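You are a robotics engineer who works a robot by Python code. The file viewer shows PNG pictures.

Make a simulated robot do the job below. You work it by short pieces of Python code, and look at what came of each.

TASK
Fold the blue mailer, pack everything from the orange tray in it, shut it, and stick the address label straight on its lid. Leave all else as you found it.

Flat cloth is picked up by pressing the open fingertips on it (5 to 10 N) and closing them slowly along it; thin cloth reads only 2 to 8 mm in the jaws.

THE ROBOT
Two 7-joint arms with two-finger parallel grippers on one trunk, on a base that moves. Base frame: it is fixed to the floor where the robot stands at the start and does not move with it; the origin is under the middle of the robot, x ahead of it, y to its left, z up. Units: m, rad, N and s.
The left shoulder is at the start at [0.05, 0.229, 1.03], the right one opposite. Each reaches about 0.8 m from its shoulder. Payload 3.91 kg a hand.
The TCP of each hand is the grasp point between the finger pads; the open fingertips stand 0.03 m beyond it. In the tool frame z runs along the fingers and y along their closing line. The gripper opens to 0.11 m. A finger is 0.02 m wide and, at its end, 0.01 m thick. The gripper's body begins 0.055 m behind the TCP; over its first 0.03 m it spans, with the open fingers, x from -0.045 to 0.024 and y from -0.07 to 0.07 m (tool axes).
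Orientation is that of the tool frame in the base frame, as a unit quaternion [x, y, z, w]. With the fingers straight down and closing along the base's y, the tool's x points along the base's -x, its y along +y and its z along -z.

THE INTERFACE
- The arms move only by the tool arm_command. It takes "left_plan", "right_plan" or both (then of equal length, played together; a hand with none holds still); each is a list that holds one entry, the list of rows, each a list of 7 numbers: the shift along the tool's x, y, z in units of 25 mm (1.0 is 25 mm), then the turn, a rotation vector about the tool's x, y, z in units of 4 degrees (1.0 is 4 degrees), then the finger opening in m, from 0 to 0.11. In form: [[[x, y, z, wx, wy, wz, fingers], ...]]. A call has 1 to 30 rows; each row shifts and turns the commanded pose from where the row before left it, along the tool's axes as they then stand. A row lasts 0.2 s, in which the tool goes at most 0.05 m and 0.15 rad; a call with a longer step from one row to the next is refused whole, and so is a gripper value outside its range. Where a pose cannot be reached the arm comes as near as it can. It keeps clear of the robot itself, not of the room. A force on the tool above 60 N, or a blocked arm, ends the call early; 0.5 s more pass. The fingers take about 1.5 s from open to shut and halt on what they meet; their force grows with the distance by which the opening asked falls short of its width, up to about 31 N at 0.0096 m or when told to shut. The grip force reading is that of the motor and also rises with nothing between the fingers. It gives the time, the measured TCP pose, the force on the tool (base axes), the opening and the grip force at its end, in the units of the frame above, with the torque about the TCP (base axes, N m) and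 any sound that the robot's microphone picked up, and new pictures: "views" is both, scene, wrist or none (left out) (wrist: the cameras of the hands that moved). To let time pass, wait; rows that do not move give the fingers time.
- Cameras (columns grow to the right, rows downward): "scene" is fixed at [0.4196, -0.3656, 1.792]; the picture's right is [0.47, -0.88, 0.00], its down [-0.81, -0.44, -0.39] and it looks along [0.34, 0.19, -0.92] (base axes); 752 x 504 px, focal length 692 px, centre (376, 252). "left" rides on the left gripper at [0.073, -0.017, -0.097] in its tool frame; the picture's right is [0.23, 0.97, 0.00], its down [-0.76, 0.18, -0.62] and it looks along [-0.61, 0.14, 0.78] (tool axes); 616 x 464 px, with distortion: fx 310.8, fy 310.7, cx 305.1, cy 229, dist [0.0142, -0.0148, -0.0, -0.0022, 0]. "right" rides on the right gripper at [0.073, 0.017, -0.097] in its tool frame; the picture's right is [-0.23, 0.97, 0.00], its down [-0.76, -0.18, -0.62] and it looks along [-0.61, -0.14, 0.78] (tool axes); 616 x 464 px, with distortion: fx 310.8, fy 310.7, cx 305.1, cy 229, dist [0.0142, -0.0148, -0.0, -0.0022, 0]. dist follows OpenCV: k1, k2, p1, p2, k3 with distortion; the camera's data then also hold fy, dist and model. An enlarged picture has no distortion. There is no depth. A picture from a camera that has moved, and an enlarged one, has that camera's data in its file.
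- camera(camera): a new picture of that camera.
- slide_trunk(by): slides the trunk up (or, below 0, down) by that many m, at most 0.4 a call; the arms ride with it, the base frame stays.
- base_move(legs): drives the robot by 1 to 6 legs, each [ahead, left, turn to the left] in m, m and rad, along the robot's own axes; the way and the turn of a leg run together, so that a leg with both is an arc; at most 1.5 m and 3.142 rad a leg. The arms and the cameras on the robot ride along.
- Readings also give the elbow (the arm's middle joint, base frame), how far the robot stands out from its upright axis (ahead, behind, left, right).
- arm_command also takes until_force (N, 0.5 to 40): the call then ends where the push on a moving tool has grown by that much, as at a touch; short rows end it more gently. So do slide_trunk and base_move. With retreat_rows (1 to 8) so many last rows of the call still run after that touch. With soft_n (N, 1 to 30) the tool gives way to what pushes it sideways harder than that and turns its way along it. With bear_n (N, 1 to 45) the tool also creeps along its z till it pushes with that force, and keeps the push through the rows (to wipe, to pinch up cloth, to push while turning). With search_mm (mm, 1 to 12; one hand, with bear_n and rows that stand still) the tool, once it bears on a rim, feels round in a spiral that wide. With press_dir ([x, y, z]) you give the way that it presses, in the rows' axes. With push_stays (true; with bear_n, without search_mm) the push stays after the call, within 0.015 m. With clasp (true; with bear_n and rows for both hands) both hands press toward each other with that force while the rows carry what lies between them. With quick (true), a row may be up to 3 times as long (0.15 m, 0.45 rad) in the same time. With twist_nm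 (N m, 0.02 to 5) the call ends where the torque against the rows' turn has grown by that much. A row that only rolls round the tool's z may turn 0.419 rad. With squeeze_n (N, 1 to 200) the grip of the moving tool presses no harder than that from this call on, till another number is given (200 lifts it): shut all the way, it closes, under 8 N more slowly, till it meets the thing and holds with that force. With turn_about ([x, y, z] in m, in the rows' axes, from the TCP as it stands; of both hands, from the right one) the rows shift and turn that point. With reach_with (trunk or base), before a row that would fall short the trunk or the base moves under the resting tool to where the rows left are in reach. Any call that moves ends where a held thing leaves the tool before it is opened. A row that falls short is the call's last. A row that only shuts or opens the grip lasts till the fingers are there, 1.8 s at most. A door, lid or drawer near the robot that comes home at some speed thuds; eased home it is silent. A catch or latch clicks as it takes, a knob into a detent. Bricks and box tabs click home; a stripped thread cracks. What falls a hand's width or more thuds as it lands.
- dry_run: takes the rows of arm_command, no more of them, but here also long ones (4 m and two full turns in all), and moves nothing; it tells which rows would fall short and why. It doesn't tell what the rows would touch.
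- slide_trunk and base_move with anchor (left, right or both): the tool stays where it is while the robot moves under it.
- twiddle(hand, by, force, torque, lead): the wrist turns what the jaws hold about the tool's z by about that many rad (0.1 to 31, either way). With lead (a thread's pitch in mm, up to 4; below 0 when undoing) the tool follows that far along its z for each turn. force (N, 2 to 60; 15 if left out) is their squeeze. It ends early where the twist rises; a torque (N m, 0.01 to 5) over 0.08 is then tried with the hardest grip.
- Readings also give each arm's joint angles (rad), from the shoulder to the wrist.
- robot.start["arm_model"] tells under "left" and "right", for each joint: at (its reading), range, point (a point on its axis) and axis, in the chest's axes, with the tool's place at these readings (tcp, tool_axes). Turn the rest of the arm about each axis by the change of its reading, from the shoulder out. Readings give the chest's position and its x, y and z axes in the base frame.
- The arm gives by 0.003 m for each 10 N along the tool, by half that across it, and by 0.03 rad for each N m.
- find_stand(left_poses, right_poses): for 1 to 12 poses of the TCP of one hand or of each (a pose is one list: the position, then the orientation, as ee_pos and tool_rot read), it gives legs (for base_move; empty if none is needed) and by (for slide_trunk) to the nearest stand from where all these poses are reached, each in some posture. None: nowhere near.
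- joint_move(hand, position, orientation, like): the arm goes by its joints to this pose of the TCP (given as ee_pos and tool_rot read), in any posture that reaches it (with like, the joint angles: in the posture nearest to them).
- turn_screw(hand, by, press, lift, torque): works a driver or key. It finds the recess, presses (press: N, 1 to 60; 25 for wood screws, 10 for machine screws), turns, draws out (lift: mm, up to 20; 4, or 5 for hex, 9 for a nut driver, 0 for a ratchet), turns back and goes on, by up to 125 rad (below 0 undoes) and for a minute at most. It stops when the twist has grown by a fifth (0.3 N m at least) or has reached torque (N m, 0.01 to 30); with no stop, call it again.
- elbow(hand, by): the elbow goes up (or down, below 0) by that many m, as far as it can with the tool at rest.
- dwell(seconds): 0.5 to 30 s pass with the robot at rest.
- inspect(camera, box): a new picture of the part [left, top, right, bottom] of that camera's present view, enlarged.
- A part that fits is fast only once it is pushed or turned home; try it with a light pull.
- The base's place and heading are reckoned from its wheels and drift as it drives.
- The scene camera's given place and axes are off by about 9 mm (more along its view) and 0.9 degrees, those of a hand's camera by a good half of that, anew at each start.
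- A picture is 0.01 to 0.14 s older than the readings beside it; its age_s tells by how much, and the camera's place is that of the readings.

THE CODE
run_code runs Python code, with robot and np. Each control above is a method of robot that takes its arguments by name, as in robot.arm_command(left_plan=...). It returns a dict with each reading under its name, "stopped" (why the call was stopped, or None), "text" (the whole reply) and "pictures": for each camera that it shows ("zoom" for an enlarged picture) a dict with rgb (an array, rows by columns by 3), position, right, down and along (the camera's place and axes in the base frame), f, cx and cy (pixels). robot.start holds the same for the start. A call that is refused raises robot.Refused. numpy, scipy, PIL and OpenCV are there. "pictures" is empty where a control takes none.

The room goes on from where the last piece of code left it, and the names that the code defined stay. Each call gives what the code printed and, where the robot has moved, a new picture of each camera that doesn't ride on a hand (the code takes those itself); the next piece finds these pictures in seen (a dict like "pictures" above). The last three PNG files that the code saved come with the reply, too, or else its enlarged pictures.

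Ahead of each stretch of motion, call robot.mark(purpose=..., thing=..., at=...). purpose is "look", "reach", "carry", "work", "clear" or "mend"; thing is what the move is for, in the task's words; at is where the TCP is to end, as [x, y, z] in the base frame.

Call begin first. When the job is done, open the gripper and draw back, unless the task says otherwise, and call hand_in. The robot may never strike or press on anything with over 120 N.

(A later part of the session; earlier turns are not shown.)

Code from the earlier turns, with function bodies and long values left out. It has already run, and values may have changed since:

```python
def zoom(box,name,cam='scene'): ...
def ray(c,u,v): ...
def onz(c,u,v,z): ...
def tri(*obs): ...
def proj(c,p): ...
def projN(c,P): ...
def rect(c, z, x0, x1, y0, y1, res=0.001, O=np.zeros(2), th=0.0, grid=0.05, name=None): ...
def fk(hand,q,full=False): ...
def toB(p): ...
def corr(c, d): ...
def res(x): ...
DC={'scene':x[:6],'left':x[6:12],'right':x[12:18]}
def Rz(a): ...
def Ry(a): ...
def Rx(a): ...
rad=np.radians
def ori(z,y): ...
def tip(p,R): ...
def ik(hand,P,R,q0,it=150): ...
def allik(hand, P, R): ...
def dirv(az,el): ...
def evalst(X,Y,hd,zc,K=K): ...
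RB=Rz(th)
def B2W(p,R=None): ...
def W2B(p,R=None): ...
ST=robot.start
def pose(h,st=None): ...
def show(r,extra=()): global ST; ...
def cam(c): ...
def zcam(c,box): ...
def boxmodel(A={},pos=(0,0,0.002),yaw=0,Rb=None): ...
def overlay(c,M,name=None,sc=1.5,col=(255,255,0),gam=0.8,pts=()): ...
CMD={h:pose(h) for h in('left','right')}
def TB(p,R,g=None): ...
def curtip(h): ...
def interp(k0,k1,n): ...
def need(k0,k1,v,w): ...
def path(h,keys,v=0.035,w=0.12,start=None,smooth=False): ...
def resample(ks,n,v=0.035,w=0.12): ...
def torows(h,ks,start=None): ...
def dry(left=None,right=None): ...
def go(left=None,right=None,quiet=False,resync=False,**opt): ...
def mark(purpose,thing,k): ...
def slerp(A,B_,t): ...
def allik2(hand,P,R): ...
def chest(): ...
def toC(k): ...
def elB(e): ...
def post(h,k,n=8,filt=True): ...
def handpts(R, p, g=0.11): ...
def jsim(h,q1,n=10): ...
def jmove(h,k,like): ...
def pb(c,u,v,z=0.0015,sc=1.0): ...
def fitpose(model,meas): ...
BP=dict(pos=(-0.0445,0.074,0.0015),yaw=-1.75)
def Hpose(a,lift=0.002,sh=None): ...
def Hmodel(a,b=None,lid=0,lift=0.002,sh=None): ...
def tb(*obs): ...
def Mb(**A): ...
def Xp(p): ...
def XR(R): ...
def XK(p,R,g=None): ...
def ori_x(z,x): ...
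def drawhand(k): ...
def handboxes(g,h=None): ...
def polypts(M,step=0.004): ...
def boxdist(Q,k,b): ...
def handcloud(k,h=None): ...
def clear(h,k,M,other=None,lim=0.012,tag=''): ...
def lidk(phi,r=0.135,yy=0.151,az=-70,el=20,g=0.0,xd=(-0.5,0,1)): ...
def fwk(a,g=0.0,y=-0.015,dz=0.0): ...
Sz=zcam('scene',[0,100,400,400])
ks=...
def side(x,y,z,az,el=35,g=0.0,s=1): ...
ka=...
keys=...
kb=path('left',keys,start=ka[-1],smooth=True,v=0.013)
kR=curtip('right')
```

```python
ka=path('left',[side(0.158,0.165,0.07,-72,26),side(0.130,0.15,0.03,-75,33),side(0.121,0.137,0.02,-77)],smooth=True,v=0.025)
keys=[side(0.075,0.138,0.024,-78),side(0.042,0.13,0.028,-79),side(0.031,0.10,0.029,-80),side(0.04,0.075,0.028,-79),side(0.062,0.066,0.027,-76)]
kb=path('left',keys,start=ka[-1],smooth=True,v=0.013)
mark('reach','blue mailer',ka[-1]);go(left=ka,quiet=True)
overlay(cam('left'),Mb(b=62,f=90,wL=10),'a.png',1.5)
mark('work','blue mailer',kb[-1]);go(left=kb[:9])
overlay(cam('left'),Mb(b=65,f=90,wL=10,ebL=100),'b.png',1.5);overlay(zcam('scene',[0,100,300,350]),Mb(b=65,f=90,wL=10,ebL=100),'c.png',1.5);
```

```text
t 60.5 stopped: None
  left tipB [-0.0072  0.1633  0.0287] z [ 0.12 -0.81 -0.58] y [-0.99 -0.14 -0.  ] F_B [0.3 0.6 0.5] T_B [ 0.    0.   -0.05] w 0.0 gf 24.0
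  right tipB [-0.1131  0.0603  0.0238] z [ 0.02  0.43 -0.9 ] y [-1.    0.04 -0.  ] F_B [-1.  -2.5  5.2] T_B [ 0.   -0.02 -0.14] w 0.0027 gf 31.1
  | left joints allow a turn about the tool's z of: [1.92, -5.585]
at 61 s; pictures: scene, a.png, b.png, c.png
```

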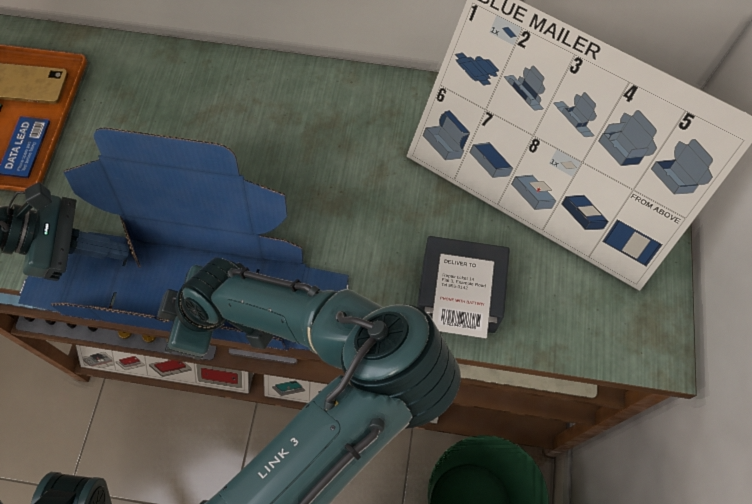

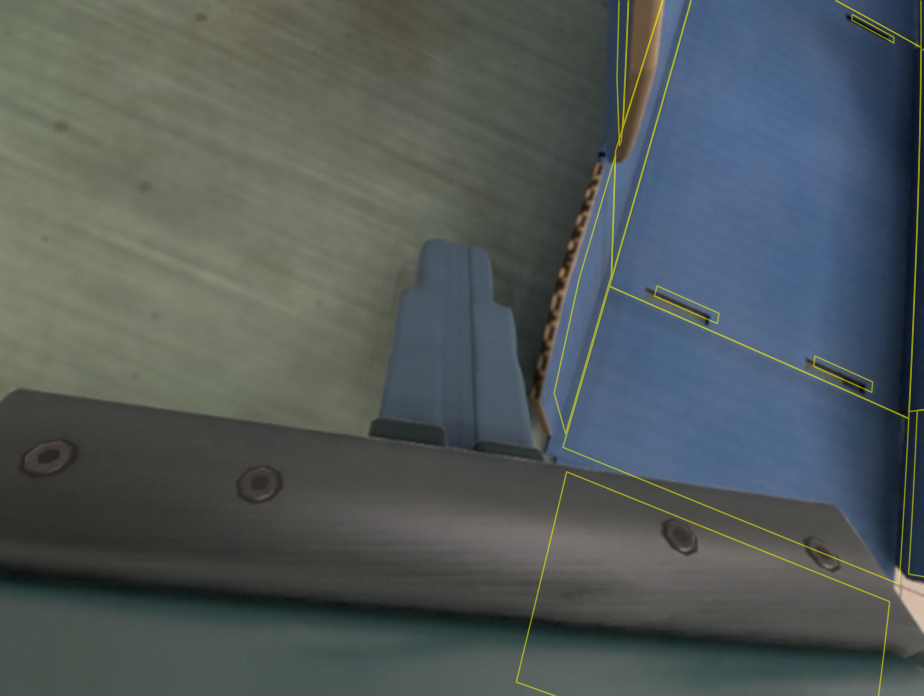

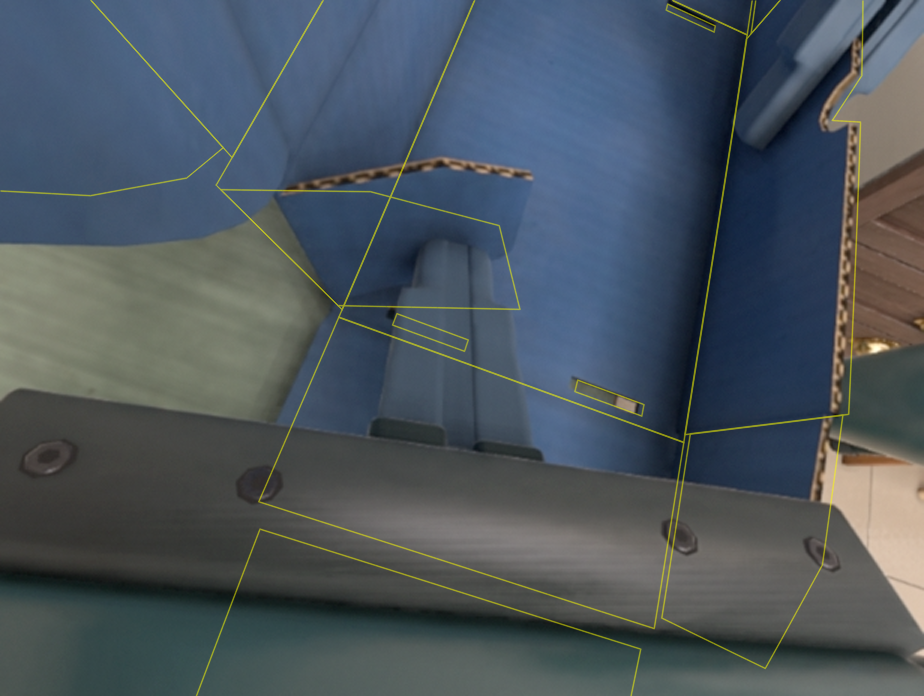

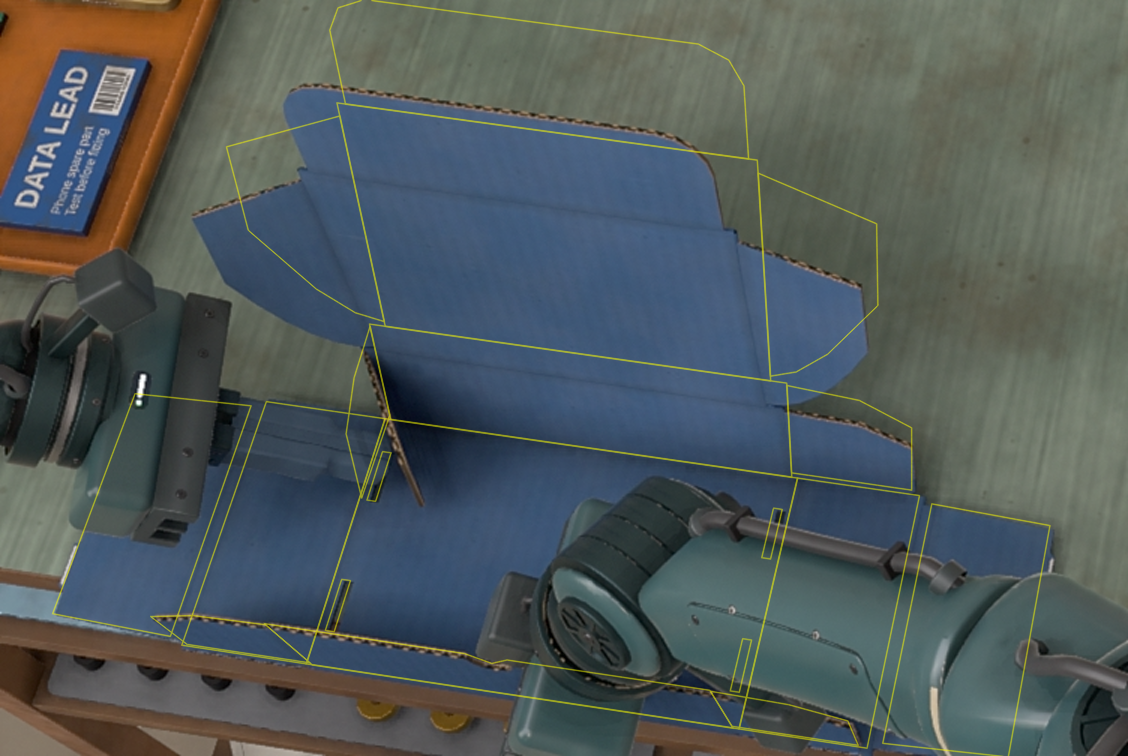

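```python
ks=path('left',[side(0.043,0.074,0.028,-79),side(0.057,0.066,0.027,-77)],v=0.008,smooth=True)
go(left=ks+ks[-1:]*3)
overlay(cam('left'),Mb(b=65,f=90,wL=10,ebL=155),'b.png',1.5);overlay(zcam('scene',[0,100,300,350]),Mb(b=65,f=90,wL=10,ebL=155),'c.png',1.5);
```

```text
t 62.3 stopped: None
  left tipB [0.0136 0.1385 0.0298] z [ 0.15 -0.8  -0.58] y [-0.98 -0.18 -0.  ] F_B [-1.1  0.1  0. ] T_B [-0.   -0.01 -0.04] w 0.0 gf 24.0
  right tipB [-0.1126  0.0606  0.0243] z [ 0.02  0.43 -0.9 ] y [-1.    0.04 -0.01] F_B [-1.5 -1.7  6. ] T_B [ 0.04  0.01 -0.14] w 0.0027 gf 31.2
  | left joints allow a turn about the tool's z of: [2.094, -5.585]
  lag left [-0.0006  0.0003  0.0028] 0.011
at 62 s; pictures: scene, b.png, c.png
```

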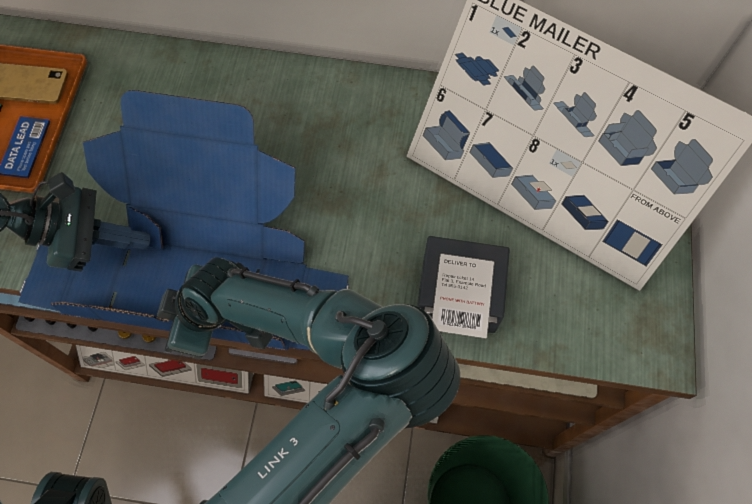

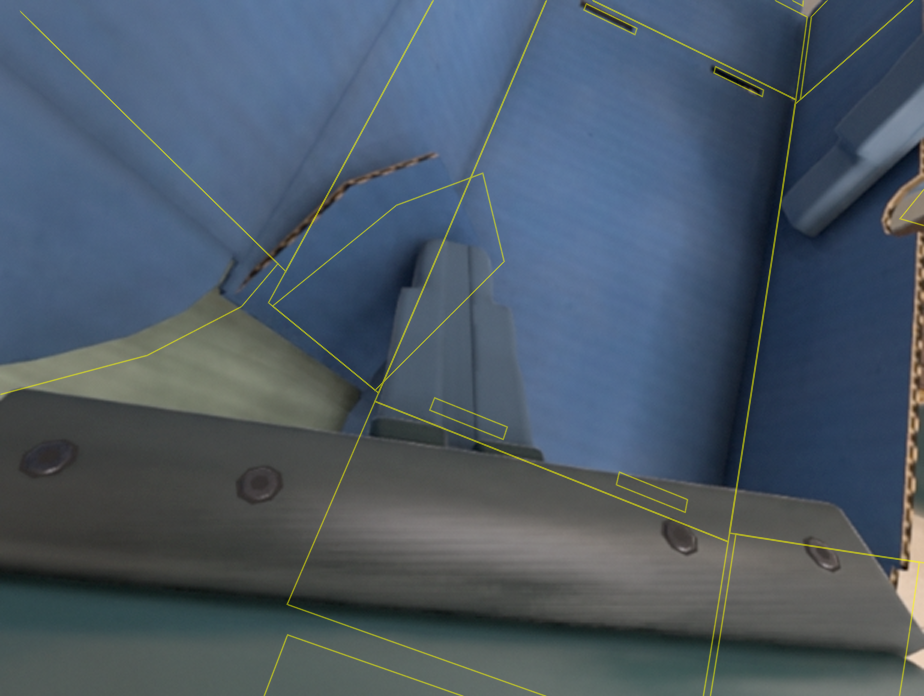

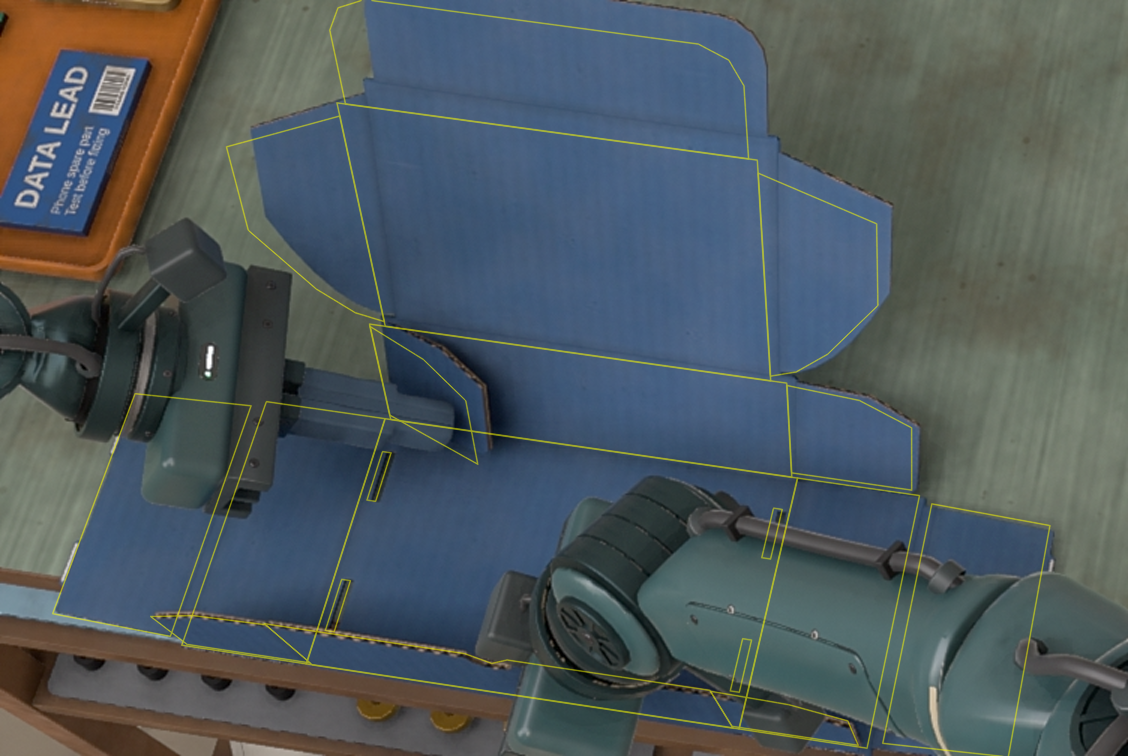

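```python
BP=dict(pos=(-0.0445,0.073,0.0015),yaw=-2.8)
ka=path('left',[side(0.036,0.09,0.03,-80),side(0.025,0.16,0.032,-84),side(-0.02,0.20,0.034,-88),side(-0.098,0.198,0.03,-90),side(-0.096,0.146,0.026,-90)],v=0.025,smooth=True)
keys=[side(-0.05,0.147,0.026,-90),side(-0.024,0.13,0.026,-91),side(-0.019,0.10,0.026,-92),side(-0.027,0.078,0.026,-94),side(-0.040,0.066,0.026,-96)]
kb=path('left',keys,start=ka[-1],smooth=True,v=0.013)
dry(left=ka+kb);kR=curtip('right')
for k in ka[4:]: clear('left',k,Mb(b=62,f=90,wL=10,ebL=75),kR)
print()
for k in kb[::3]+kb[-1:]:
    M={n:v for n,v in Mb(b=62,f=90,wL=10,ebL=75).items() if n!='efL'};clear('left',k,M,kR)
mark('reach','blue mailer',ka[-1]);go(left=ka)
M=Mb(b=62,f=90,wL=10,ebL=75)
overlay(cam('left'),M,'b.png',1.5);overlay(zcam('scene',[0,130,300,380]),M,'c.png',1.5);
```

```text
dry: every row is in reach
 bench 26 | 
 bench 26 | 
 bench 26 | 
 bench 26 | 
 bench 40 | 
 bench 41 | 
 bench 39 | 

 bench 35 | 
 bench 19 | 
 bench 19 | 
 bench 19 | 
 bench 19 | body-ebL 9
t 65.0 stopped: None
  left tipB [-0.1346  0.2243  0.0283] z [-0.04 -0.82 -0.58] y [-1.    0.05 -0.  ] F_B [ 0.8 -0.2  0. ] T_B [ 0.03 -0.01  0.  ] w 0.0 gf 23.6
  right tipB [-0.1122  0.061   0.0228] z [ 0.02  0.43 -0.9 ] y [-1.    0.04 -0.01] F_B [-1.  -2.1  6.7] T_B [ 0.   -0.02 -0.17] w 0.0027 gf 31.4
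  | left joints allow a turn about the tool's z of: [1.745, -5.585]
  lag left [-0.0013  0.0008  0.0023] 0.004
at 65 s; pictures: scene, b.png, c.png
```

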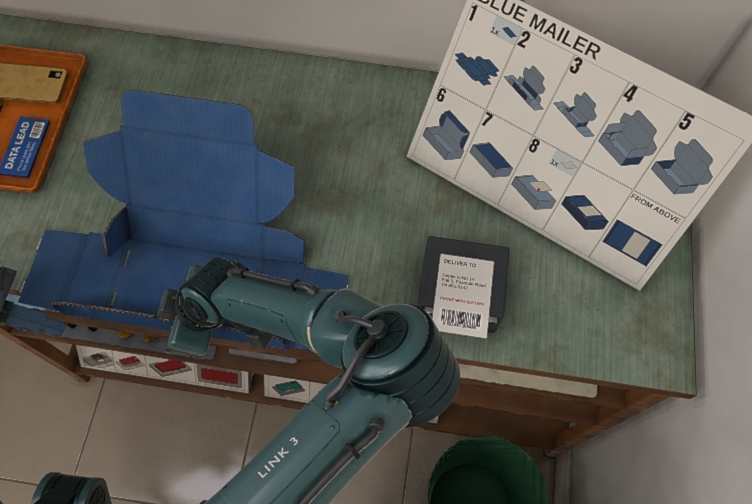

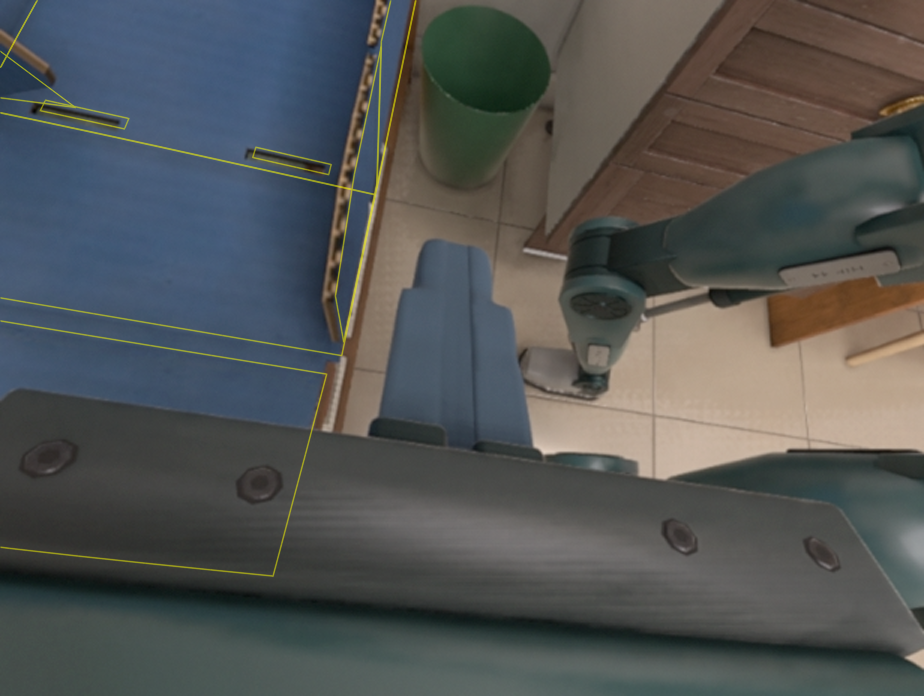

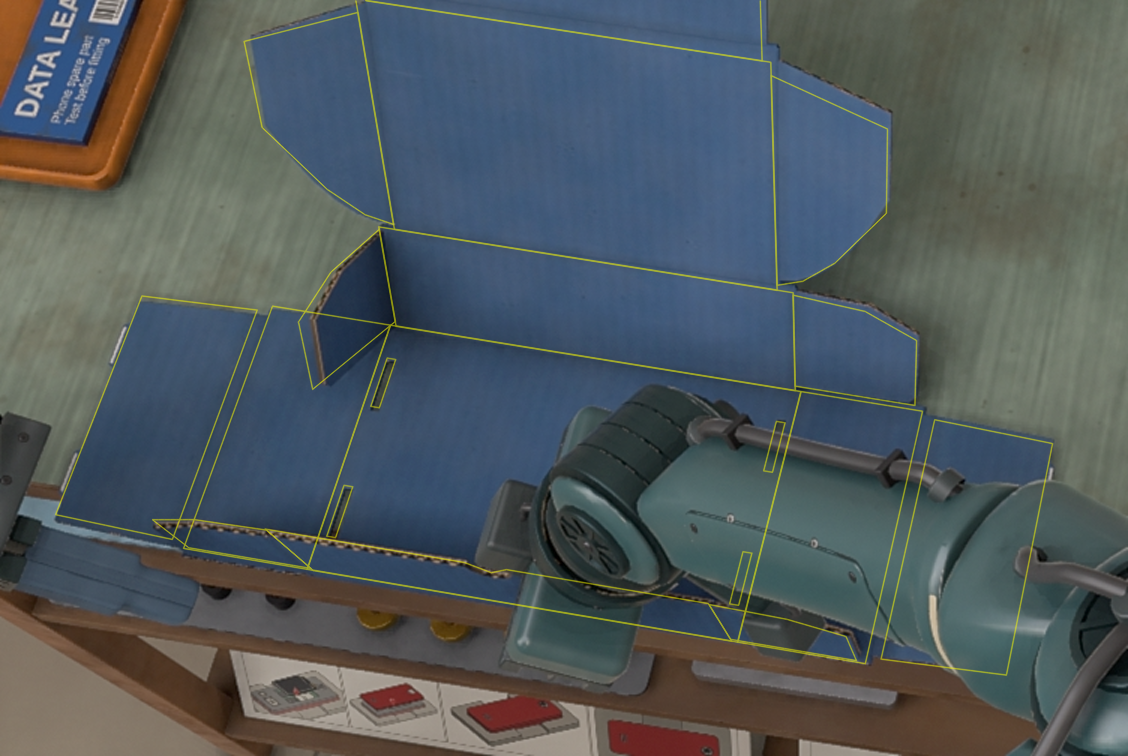

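```python
BP=dict(pos=(-0.0448,0.073,0.0015),yaw=-2.5)
keys=[side(-0.05,0.147,0.025,-90),side(-0.024,0.13,0.025,-91),side(-0.019,0.10,0.025,-92),side(-0.027,0.078,0.025,-94),side(-0.039,0.066,0.025,-96)]
kb=path('left',keys,smooth=True,v=0.013)
mark('work','blue mailer',kb[-1]);go(left=kb+kb[-1:]*2)
M=Mb(b=61,f=90,wL=10,ebL=78,efL=158)
overlay(cam('left'),M,'b.png',1.5);overlay(zcam('scene',[0,130,300,380]),M,'c.png',1.5);
```

```text
t 67.7 stopped: None
  left tipB [-0.0796  0.1394  0.0272] z [-0.13 -0.81 -0.57] y [-0.99  0.15 -0.  ] F_B [ 0.4  1.1 -0.3] T_B [-0.03  0.01  0.03] w 0.0 gf 24.0
  right tipB [-0.1117  0.0614  0.0229] z [ 0.03  0.43 -0.9 ] y [-1.    0.04 -0.01] F_B [-1.1 -0.6  6.1] T_B [-0.08 -0.08 -0.17] w 0.0027 gf 30.9
  | left joints allow a turn about the tool's z of: [1.745, -5.411]
  lag left [ 0.0014 -0.0013  0.0021] 0.006
at 68 s; pictures: scene, b.png, c.png
```

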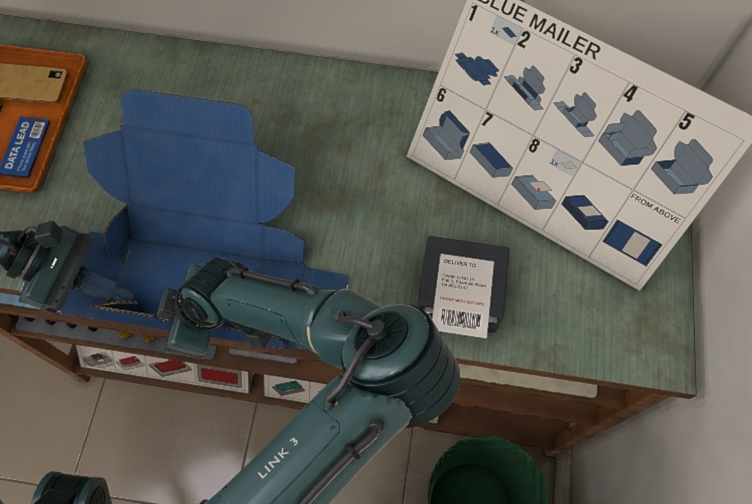

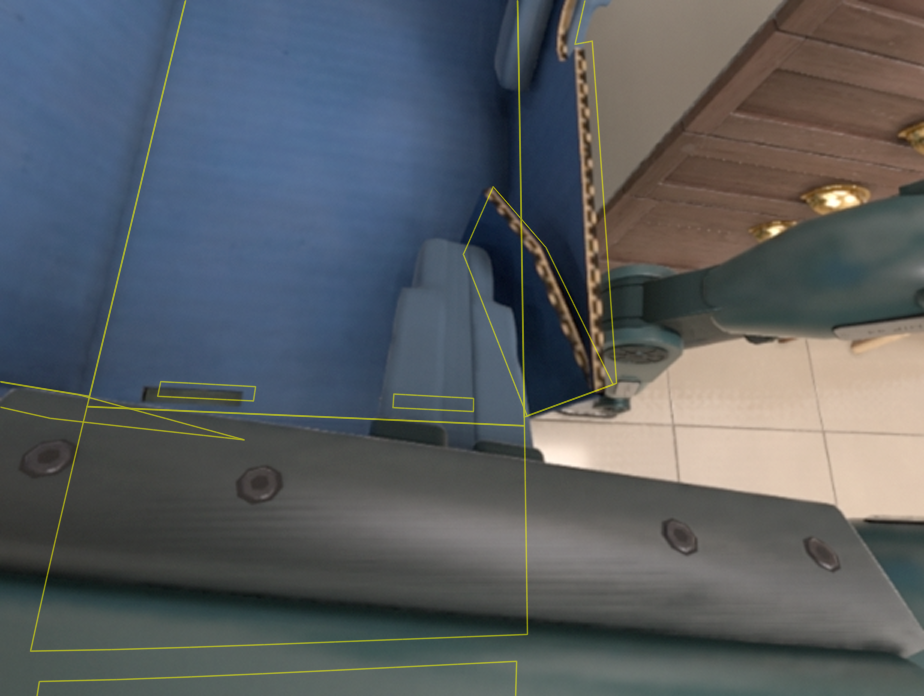

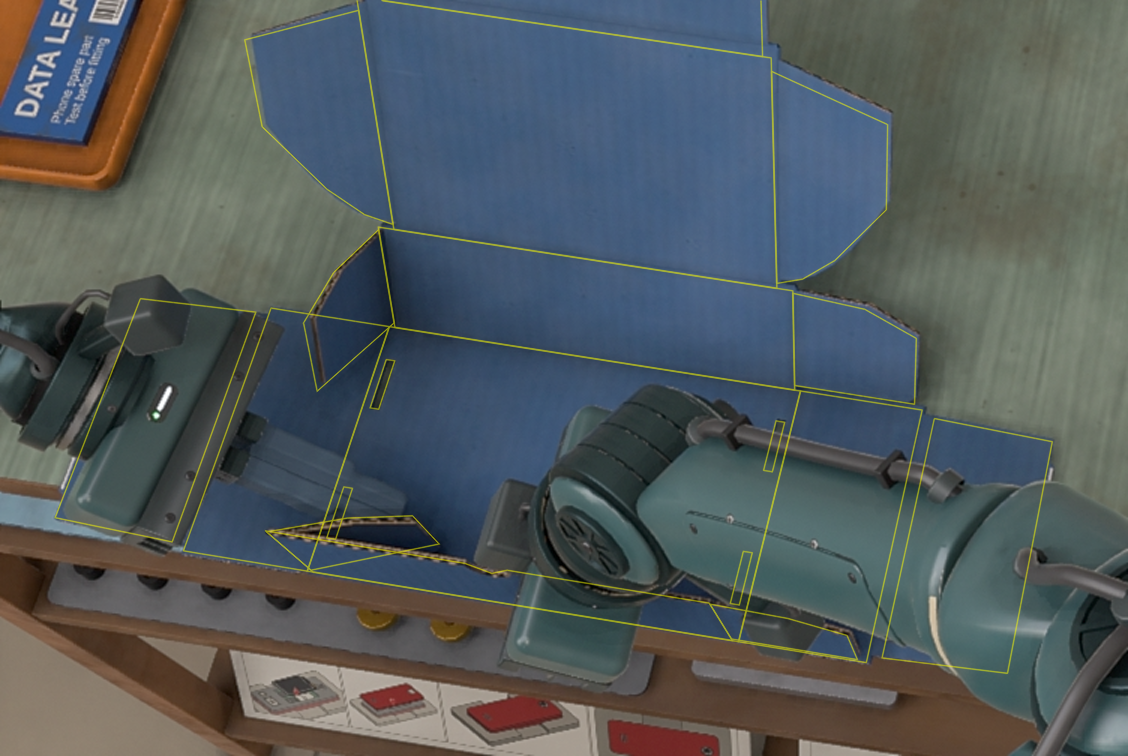

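```python
def lead(x,yc,z,az,el,g,s=1):
    # yc,z: inner (leading) outer corner of the leading fingertip; s=+1 left side, -1 right side
    d=dirv(az*s,el);R=ori_x(d,[np.cos(rad(az)),np.sin(rad(az*s)),1.0]);o=R[:,1]*np.sign(R[1,1])*s
    return XK(np.array([x,yc*s,z])+(g/2+0.010)*o,R,g)
def liftk(t,s=1):
    f=np.clip((t-35)/53,0,1)
    return side(-0.056+0.016*f,0.108+0.05*np.cos(rad(t))+0.0015*np.sin(rad(t))+0.009+0.001*f,0.0005+0.05*np.sin(rad(t))-0.0015*np.cos(rad(t))-0.015+0.003*f,-15,25+8*f,s=s)
CMD['left']=pose('left')
kA=path('left',[side(-0.02,0.09,0.028,-90),side(-0.02,0.15,0.035,-80),side(-0.065,0.185,0.04,-48,30),side(-0.092,0.172,0.012,-25,25),side(-0.086,0.167,-0.023,-15,25),side(-0.056,0.167,-0.022,-15,25)],smooth=True,v=0.022)
TH=np.linspace(0,88,12);kB=[liftk(t) for t in TH]
kC=path('left',[lead(-0.04,0.112,0.075,-10,48,0.02),lead(-0.032,0.115,0.108,-4,66,0.05)],start=kB[-1],smooth=True,v=0.02)
def rollk(b,s=1,x=-0.028):
    return lead(x,0.1045-0.042*np.sin(rad(b))+0.005*np.cos(rad(b)),0.066+0.042*np.cos(rad(b))+0.004*np.sin(rad(b))+0.003,0,70,0.058,s)
BE=np.linspace(10,90,9);kD=[rollk(b) for b in BE]
print(len(kA),len(kB),len(kC));dry(left=kA+kB+kC+kD)
kR=curtip('right');A0=dict(b=61,f=90,wL=10,ebL=80,efL=80)
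for k in kA[5:]: clear('left',k,Mb(**A0),kR,lim=0.008,tag='A')
A1={**A0,'ebL':90,'efL':90}
for t,k in list(zip(TH,kB))[::2]+[(88,kB[-1])]: clear('left',k,Mb(**A1,oL=t),kR,lim=0.008,tag='B%.0f'%t)
for k in kC: clear('left',k,Mb(**A1,oL=89),kR,lim=0.008,tag='C')
for b,k in list(zip(BE,kD))[::2]: clear('left',k,Mb(**A1,oL=90,iL=b),kR,lim=0.012,tag='D%.0f'%b)
```

```text
15 12 6
dry: every row is in reach
A bench 30 | 
A bench 30 | 
A bench 31 | 
A bench 33 | 
A bench 36 | 
A bench 39 | 
A bench 41 | 
A bench 38 | 
A bench 26 | 
A bench 5 | f1-oL 7, f2-oL 7, f2-iL 7, g1-oL 6, g2-oL 6, g2-iL 6
B0 bench 5 | f1-oL 2, f2-oL 1, f2-iL 2, g1-oL 5, g2-oL 4, g2-iL 4
B16 bench 10 | f1-oL 3, f2-oL 4, f2-iL 7, g1-oL 5, g2-oL 5, g2-iL 7
B32 bench 14 | f1-oL 3, f2-oL 8, g1-oL 6, g2-oL 7
B48 bench 18 | f1-oL 2, g1-oL 3
B64 bench 24 | f1-oL 3, g1-oL -2
B80 bench 30 | f1-oL 2, g1-oL -1, g1-iL 8
B88 bench 31 | f1-efL 5, f1-oL 2, g1-f 7, g1-efL 4, g1-oL 0, g1-iL 6
C bench 45 | f1-efL 6, f1-oL 2, f1-iL 5, g1-f 6, g1-efL 5, g1-oL 1, g1-iL -0
C bench 59 | f1-efL 8, f1-oL 3, f1-iL 2, g1-iL -0
C bench 71 | f1-oL 8, f1-iL 2, g1-iL -1
C bench 83 | f1-iL 3, g1-iL -2
C bench 94 | f1-iL 4, g1-iL -1
C bench 105 | f1-iL 5, g1-iL -1
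D10 bench 109 | f1-iL 1, g1-iL -1
D30 bench 105 | f1-iL 1, g1-iL 6
D50 bench 97 | f1-iL 1, g1-iL 12
D70 bench 85 | f1-iL 1
D90 bench 71 | f1-iL 1
at 68 s; pictures: scene
```

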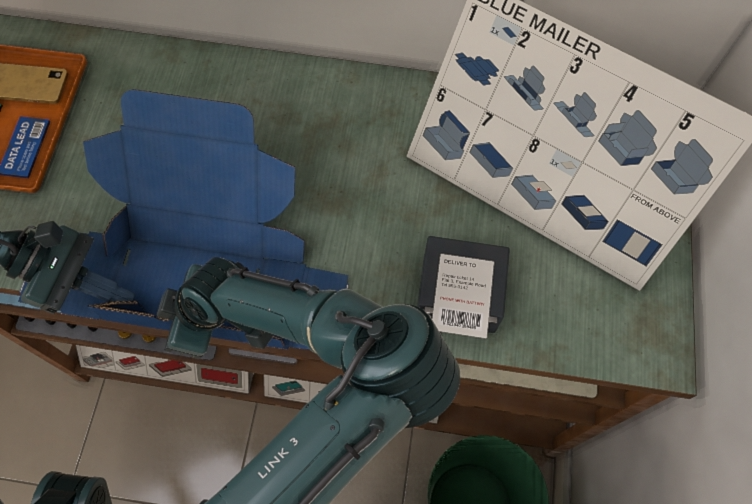

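```python
mark('reach','blue mailer',kA[-1]);go(left=kA[:-1])
M=Mb(**A0)
overlay(cam('left'),M,'b.png',1.5,pts=[curtip('left')[0]]);overlay(zcam('scene',[0,130,300,380]),M,'c.png',1.5);
```

```text
t 70.9 stopped: None
  left tipB [-0.1154  0.244  -0.0202] z [ 0.86 -0.27 -0.42] y [-0.3  -0.95 -0.  ] F_B [-1.2  0.4 -0.4] T_B [ 0.02 -0.01  0.01] w 0.0 gf 24.0
  right tipB [-0.1119  0.0614  0.0229] z [ 0.03  0.43 -0.9 ] y [-1.    0.04 -0.01] F_B [-1.  -1.7  7. ] T_B [-0.07 -0.06 -0.21] w 0.0027 gf 30.8
  | left joints allow a turn about the tool's z of: [2.094, -5.236]
at 71 s; pictures: scene, b.png, c.png
```

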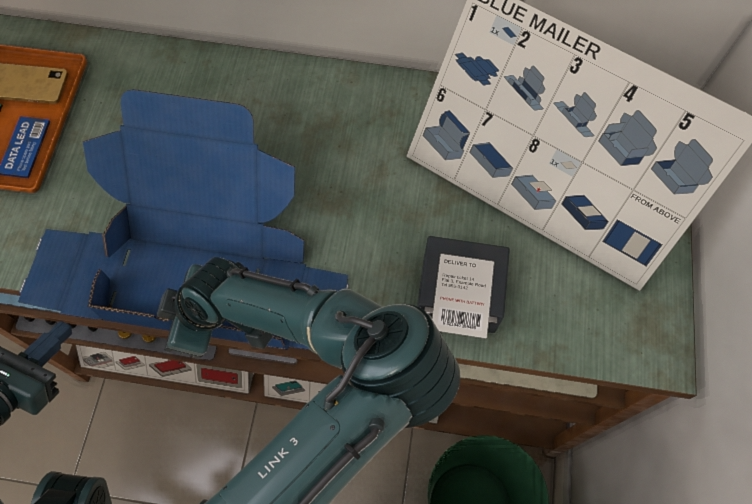

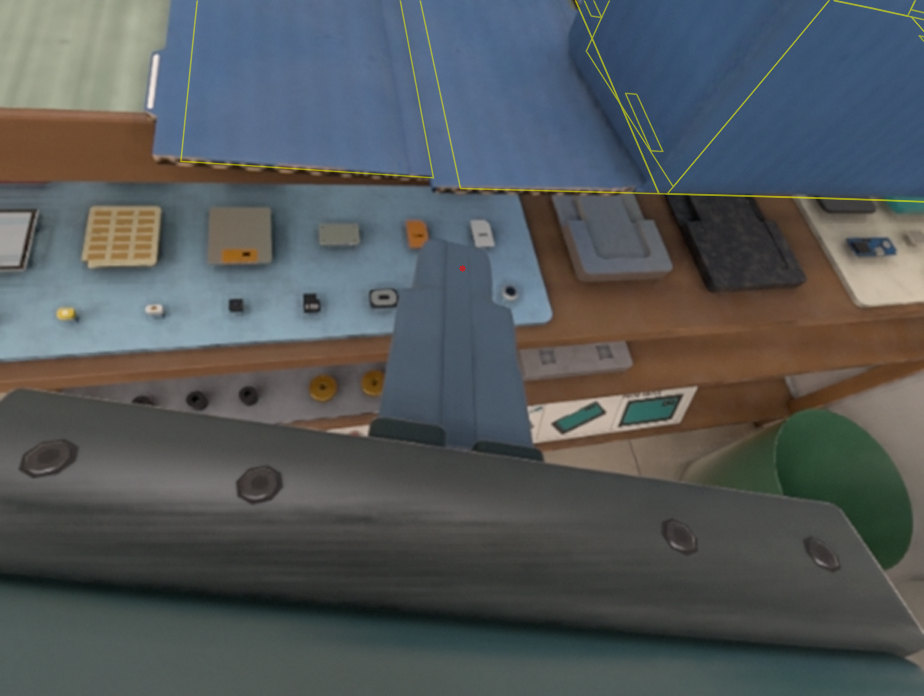

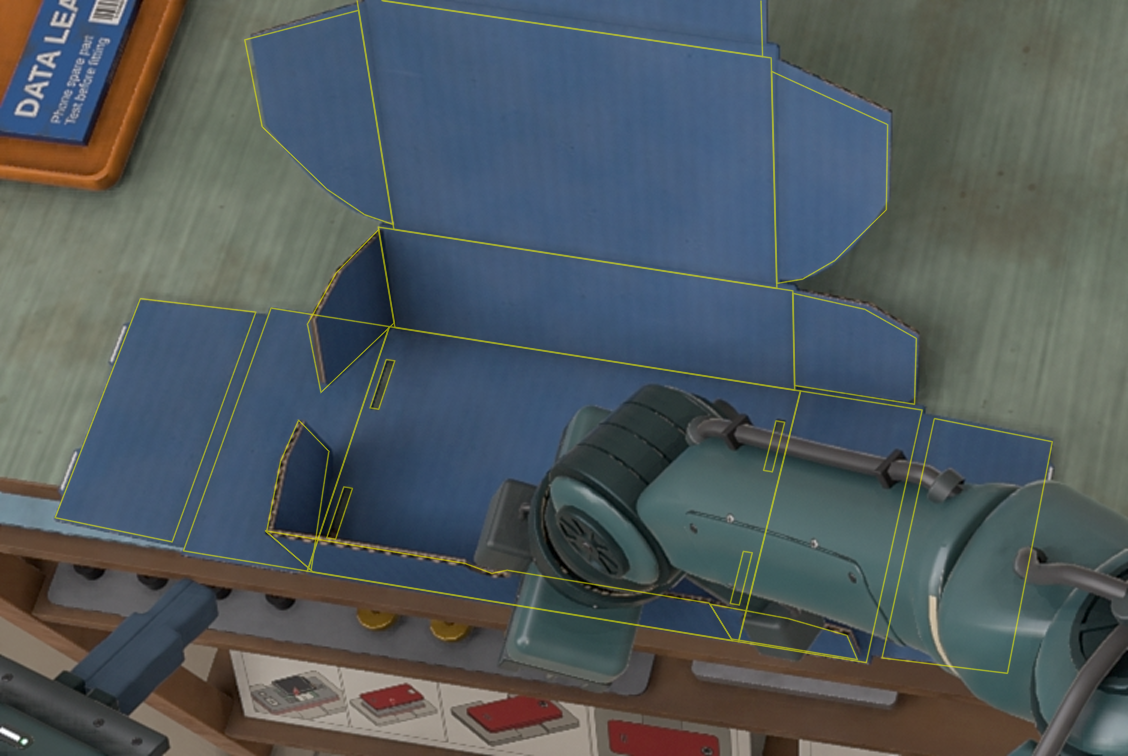

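```python
def meas(h):
    p,R=W2B(*pose(h));return (p+0.03*R[:,2],R,ST[h+'_gripper_width'])
def HM(h):
    return {h+n:v for n,v in drawhand(meas(h)).items() if n in('f1','f2','g1','g2','body')}
Sz=zcam('scene',[0,260,240,420]);overlay(Sz,{**HM('left'),**HM('right')},'a.png',1.5)
Lc=cam('left');overlay(Lc,{**M,**{k:v for k,v in HM('left').items() if 'body' not in k}},'b.png',1.5)
Rc=cam('right');overlay(Rc,{**M,**{k:v for k,v in HM('right').items() if 'body' not in k}},'c.png',1.5)
print(ST['robot x, y, heading'],ST['chest position'],ST['chest axes'],Lc['age_s'])
```

```text
[0.1517, -0.0281, 0.285] [0.1486, -0.0263, 1.1887] [[0.9598, 0.2805, 0.0003], [-0.2805, 0.9598, 0.0001], [-0.0003, -0.0002, 1.0]] 0.106
at 71 s; pictures: a.png, b.png, c.png
```

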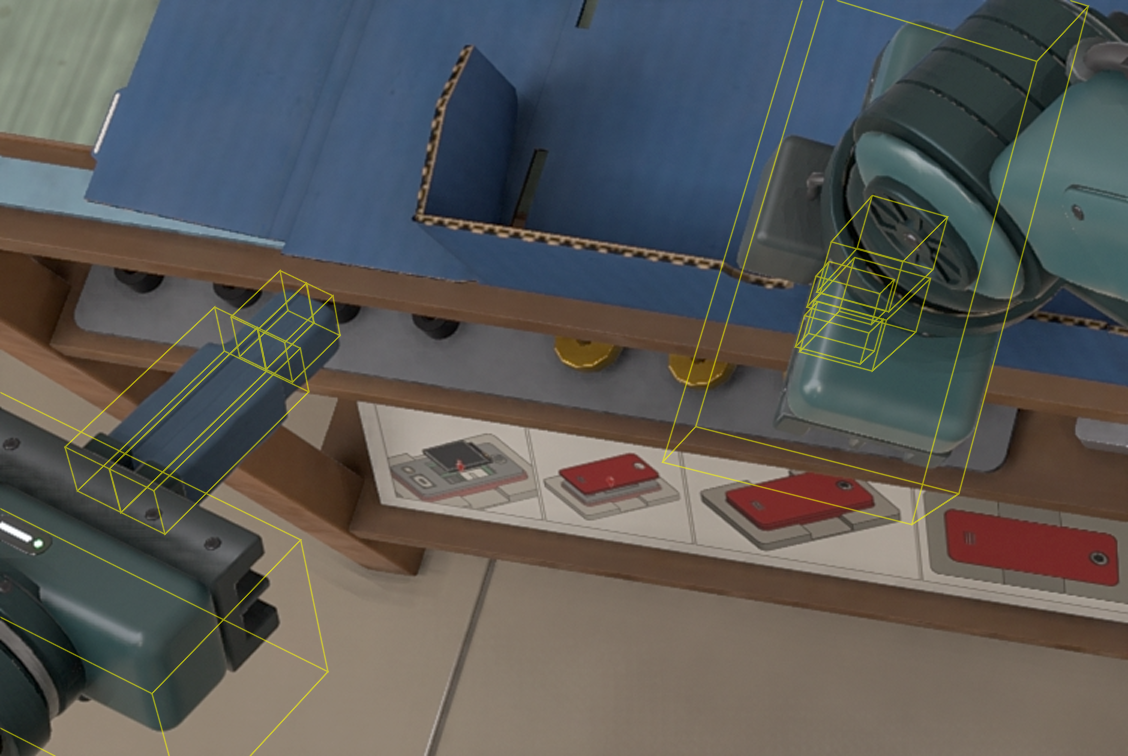

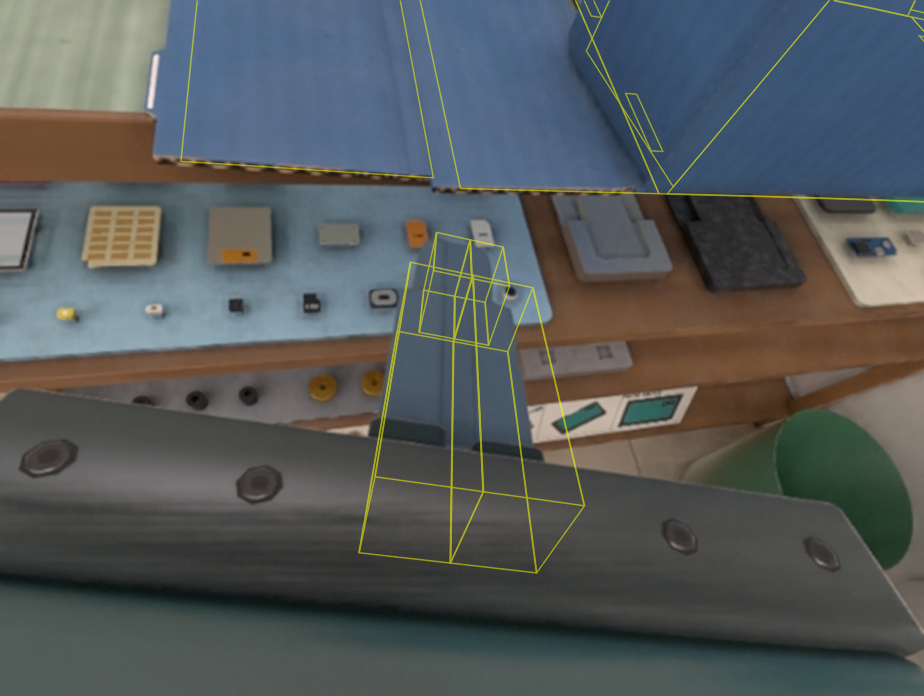

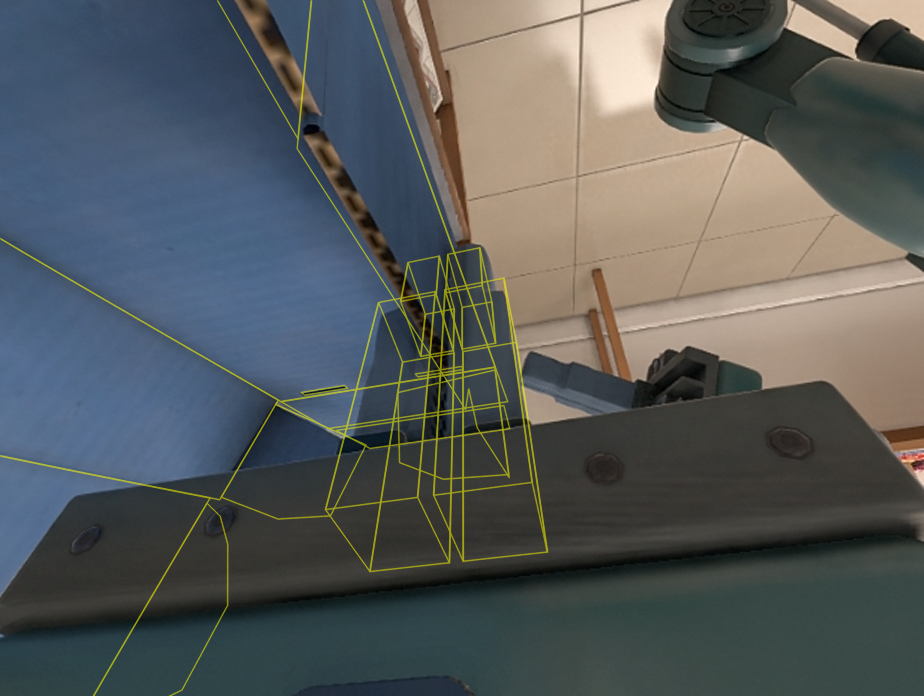

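```python
DC['left']=DC['left']+np.array([0.0037,0,0,0,0,0])
c0=robot.start['pictures']['scene'];Mx=np.array([c0['right'],c0['down'],c0['along']])
DC['scene']=DC['scene']+np.r_[Mx@(RB@np.array([0,0.003,0])),0,0,0]
BP=dict(pos=(-0.0448,0.076,0.0015),yaw=-2.5)
kB=[liftk(t) for t in TH]
ks=[side(-0.057,0.167,-0.022,-15,25)]+kB[:7]
mark('work','blue mailer',kB[-1]);go(left=ks)
M=Mb(**{**A0,'ebL':85,'efL':86},oL=TH[6])
overlay(cam('left'),M,'b.png',1.5);overlay(zcam('scene',[0,130,300,380]),M,'c.png',1.5);
```

```text
t 72.9 stopped: None
  left tipB [-0.0926  0.2318  0.0224] z [ 0.85 -0.27 -0.45] y [-0.3  -0.95 -0.01] F_B [-1.6  2.1 -1.8] T_B [ 0.02  0.03 -0.02] w 0.0 gf 24.2
  right tipB [-0.108   0.0614  0.0223] z [ 0.04  0.43 -0.9 ] y [-1.    0.05 -0.02] F_B [ 3.2 -2.3  5.2] T_B [ 0.1  -0.26 -0.28] w 0.0027 gf 30.9
  | left joints allow a turn about the tool's z of: [2.094, -5.411]
  lag left [-0.0024  0.0018 -0.    ] 0.006
at 73 s; pictures: scene, b.png, c.png
```

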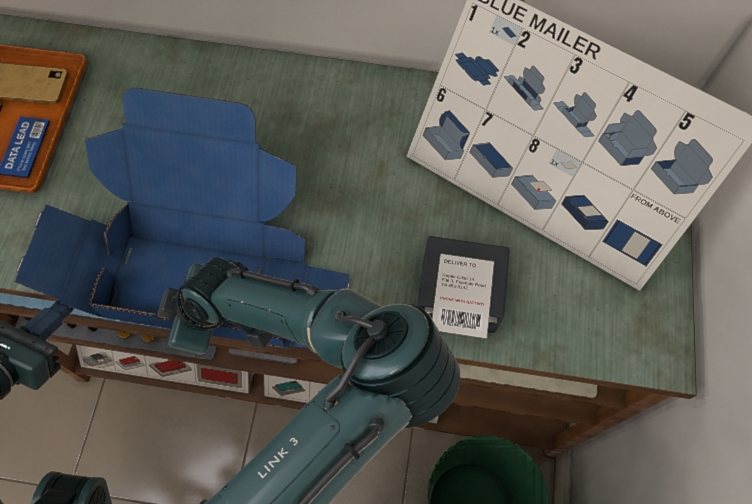

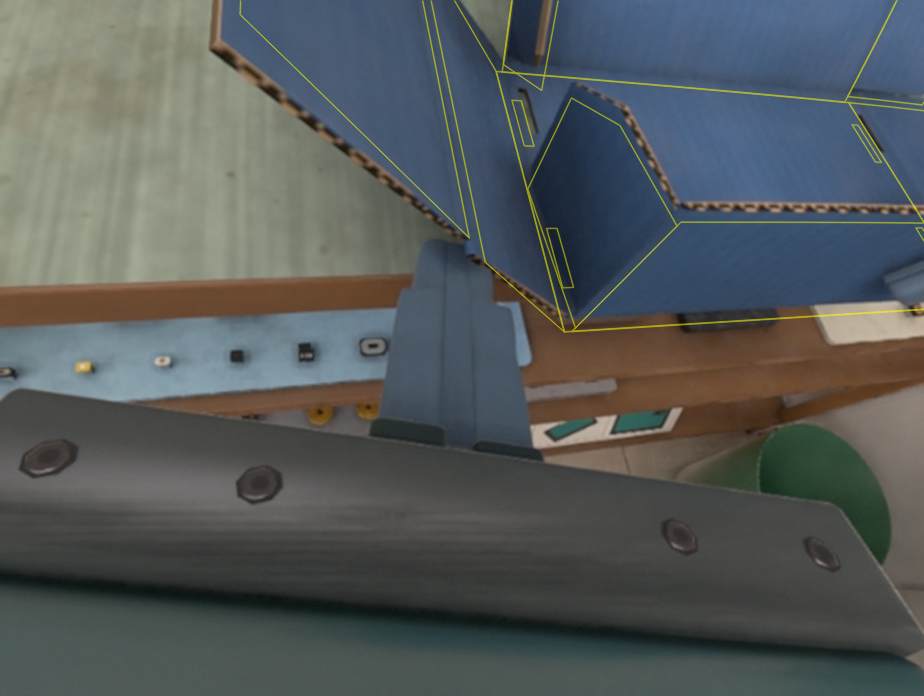

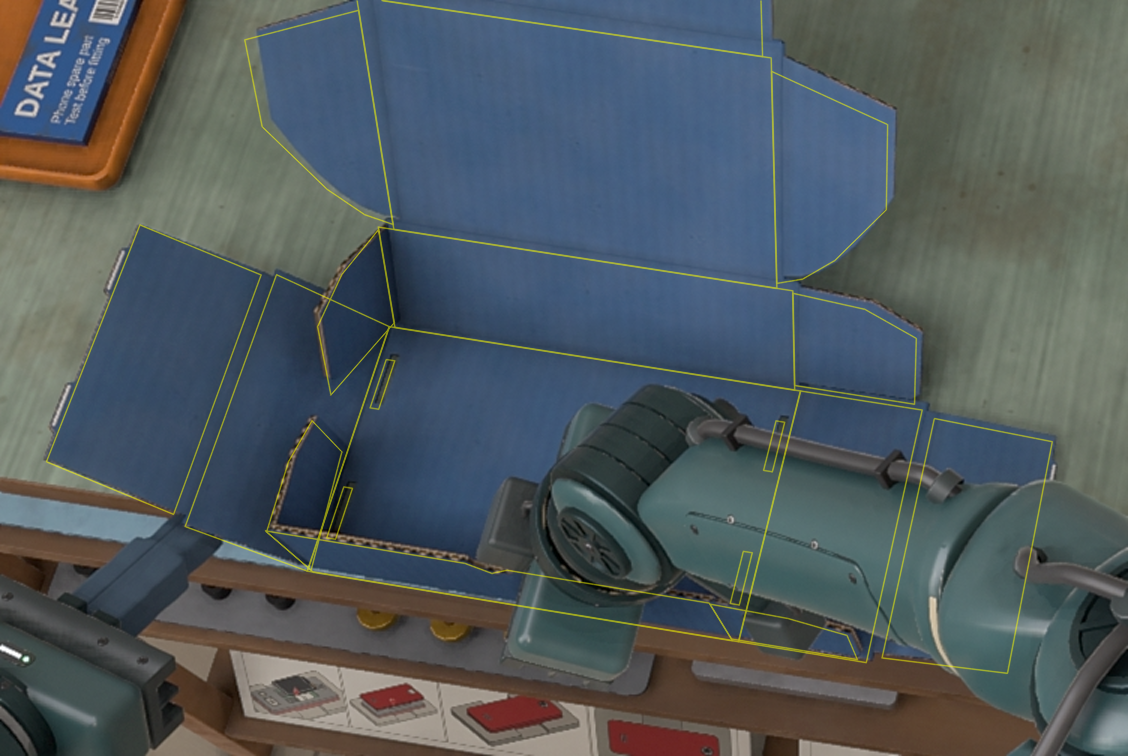

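```python
BP=dict(pos=(-0.042,0.0755,0.0015),yaw=-2.5)
def liftk(t,s=1):
    f=np.clip((t-35)/53,0,1);fx=np.clip((t-30)/35,0,1)
    return side(-0.056+0.017*fx,0.108+0.05*np.cos(rad(t))+0.0015*np.sin(rad(t))+0.009+0.002*f,0.0005+0.05*np.sin(rad(t))-0.0015*np.cos(rad(t))-0.015+0.003*f,-15,25+8*f,s=s)
kB=[liftk(t) for t in TH]
kC=path('left',[lead(-0.038,0.114,0.075,-10,48,0.02),lead(-0.030,0.117,0.108,-4,66,0.05)],start=kB[-1],smooth=True,v=0.02)
go(left=kB[7:]+kC)
M=Mb(**A1,oL=88)
overlay(cam('left'),M,'b.png',1.5);overlay(zcam('scene',[0,130,300,380]),M,'c.png',1.5);overlay(cam('right'),M,'a.png',1.5);
```

```text
t 76.1 stopped: None
  left tipB [-0.0631  0.229   0.108 ] z [ 0.41 -0.04 -0.91] y [-0.12 -0.99 -0.  ] F_B [-0.6  0.7  2.4] T_B [-0.04  0.01 -0.06] w 0.0501 gf 0.0
  right tipB [-0.1096  0.0611  0.0233] z [ 0.03  0.43 -0.9 ] y [-1.    0.04 -0.01] F_B [ 2.1 -2.5  5.6] T_B [-0.03 -0.14 -0.15] w 0.0027 gf 30.6
  | left joints allow a turn about the tool's z of: [1.92, -5.411]
at 76 s; pictures: scene, b.png, c.png, a.png
```

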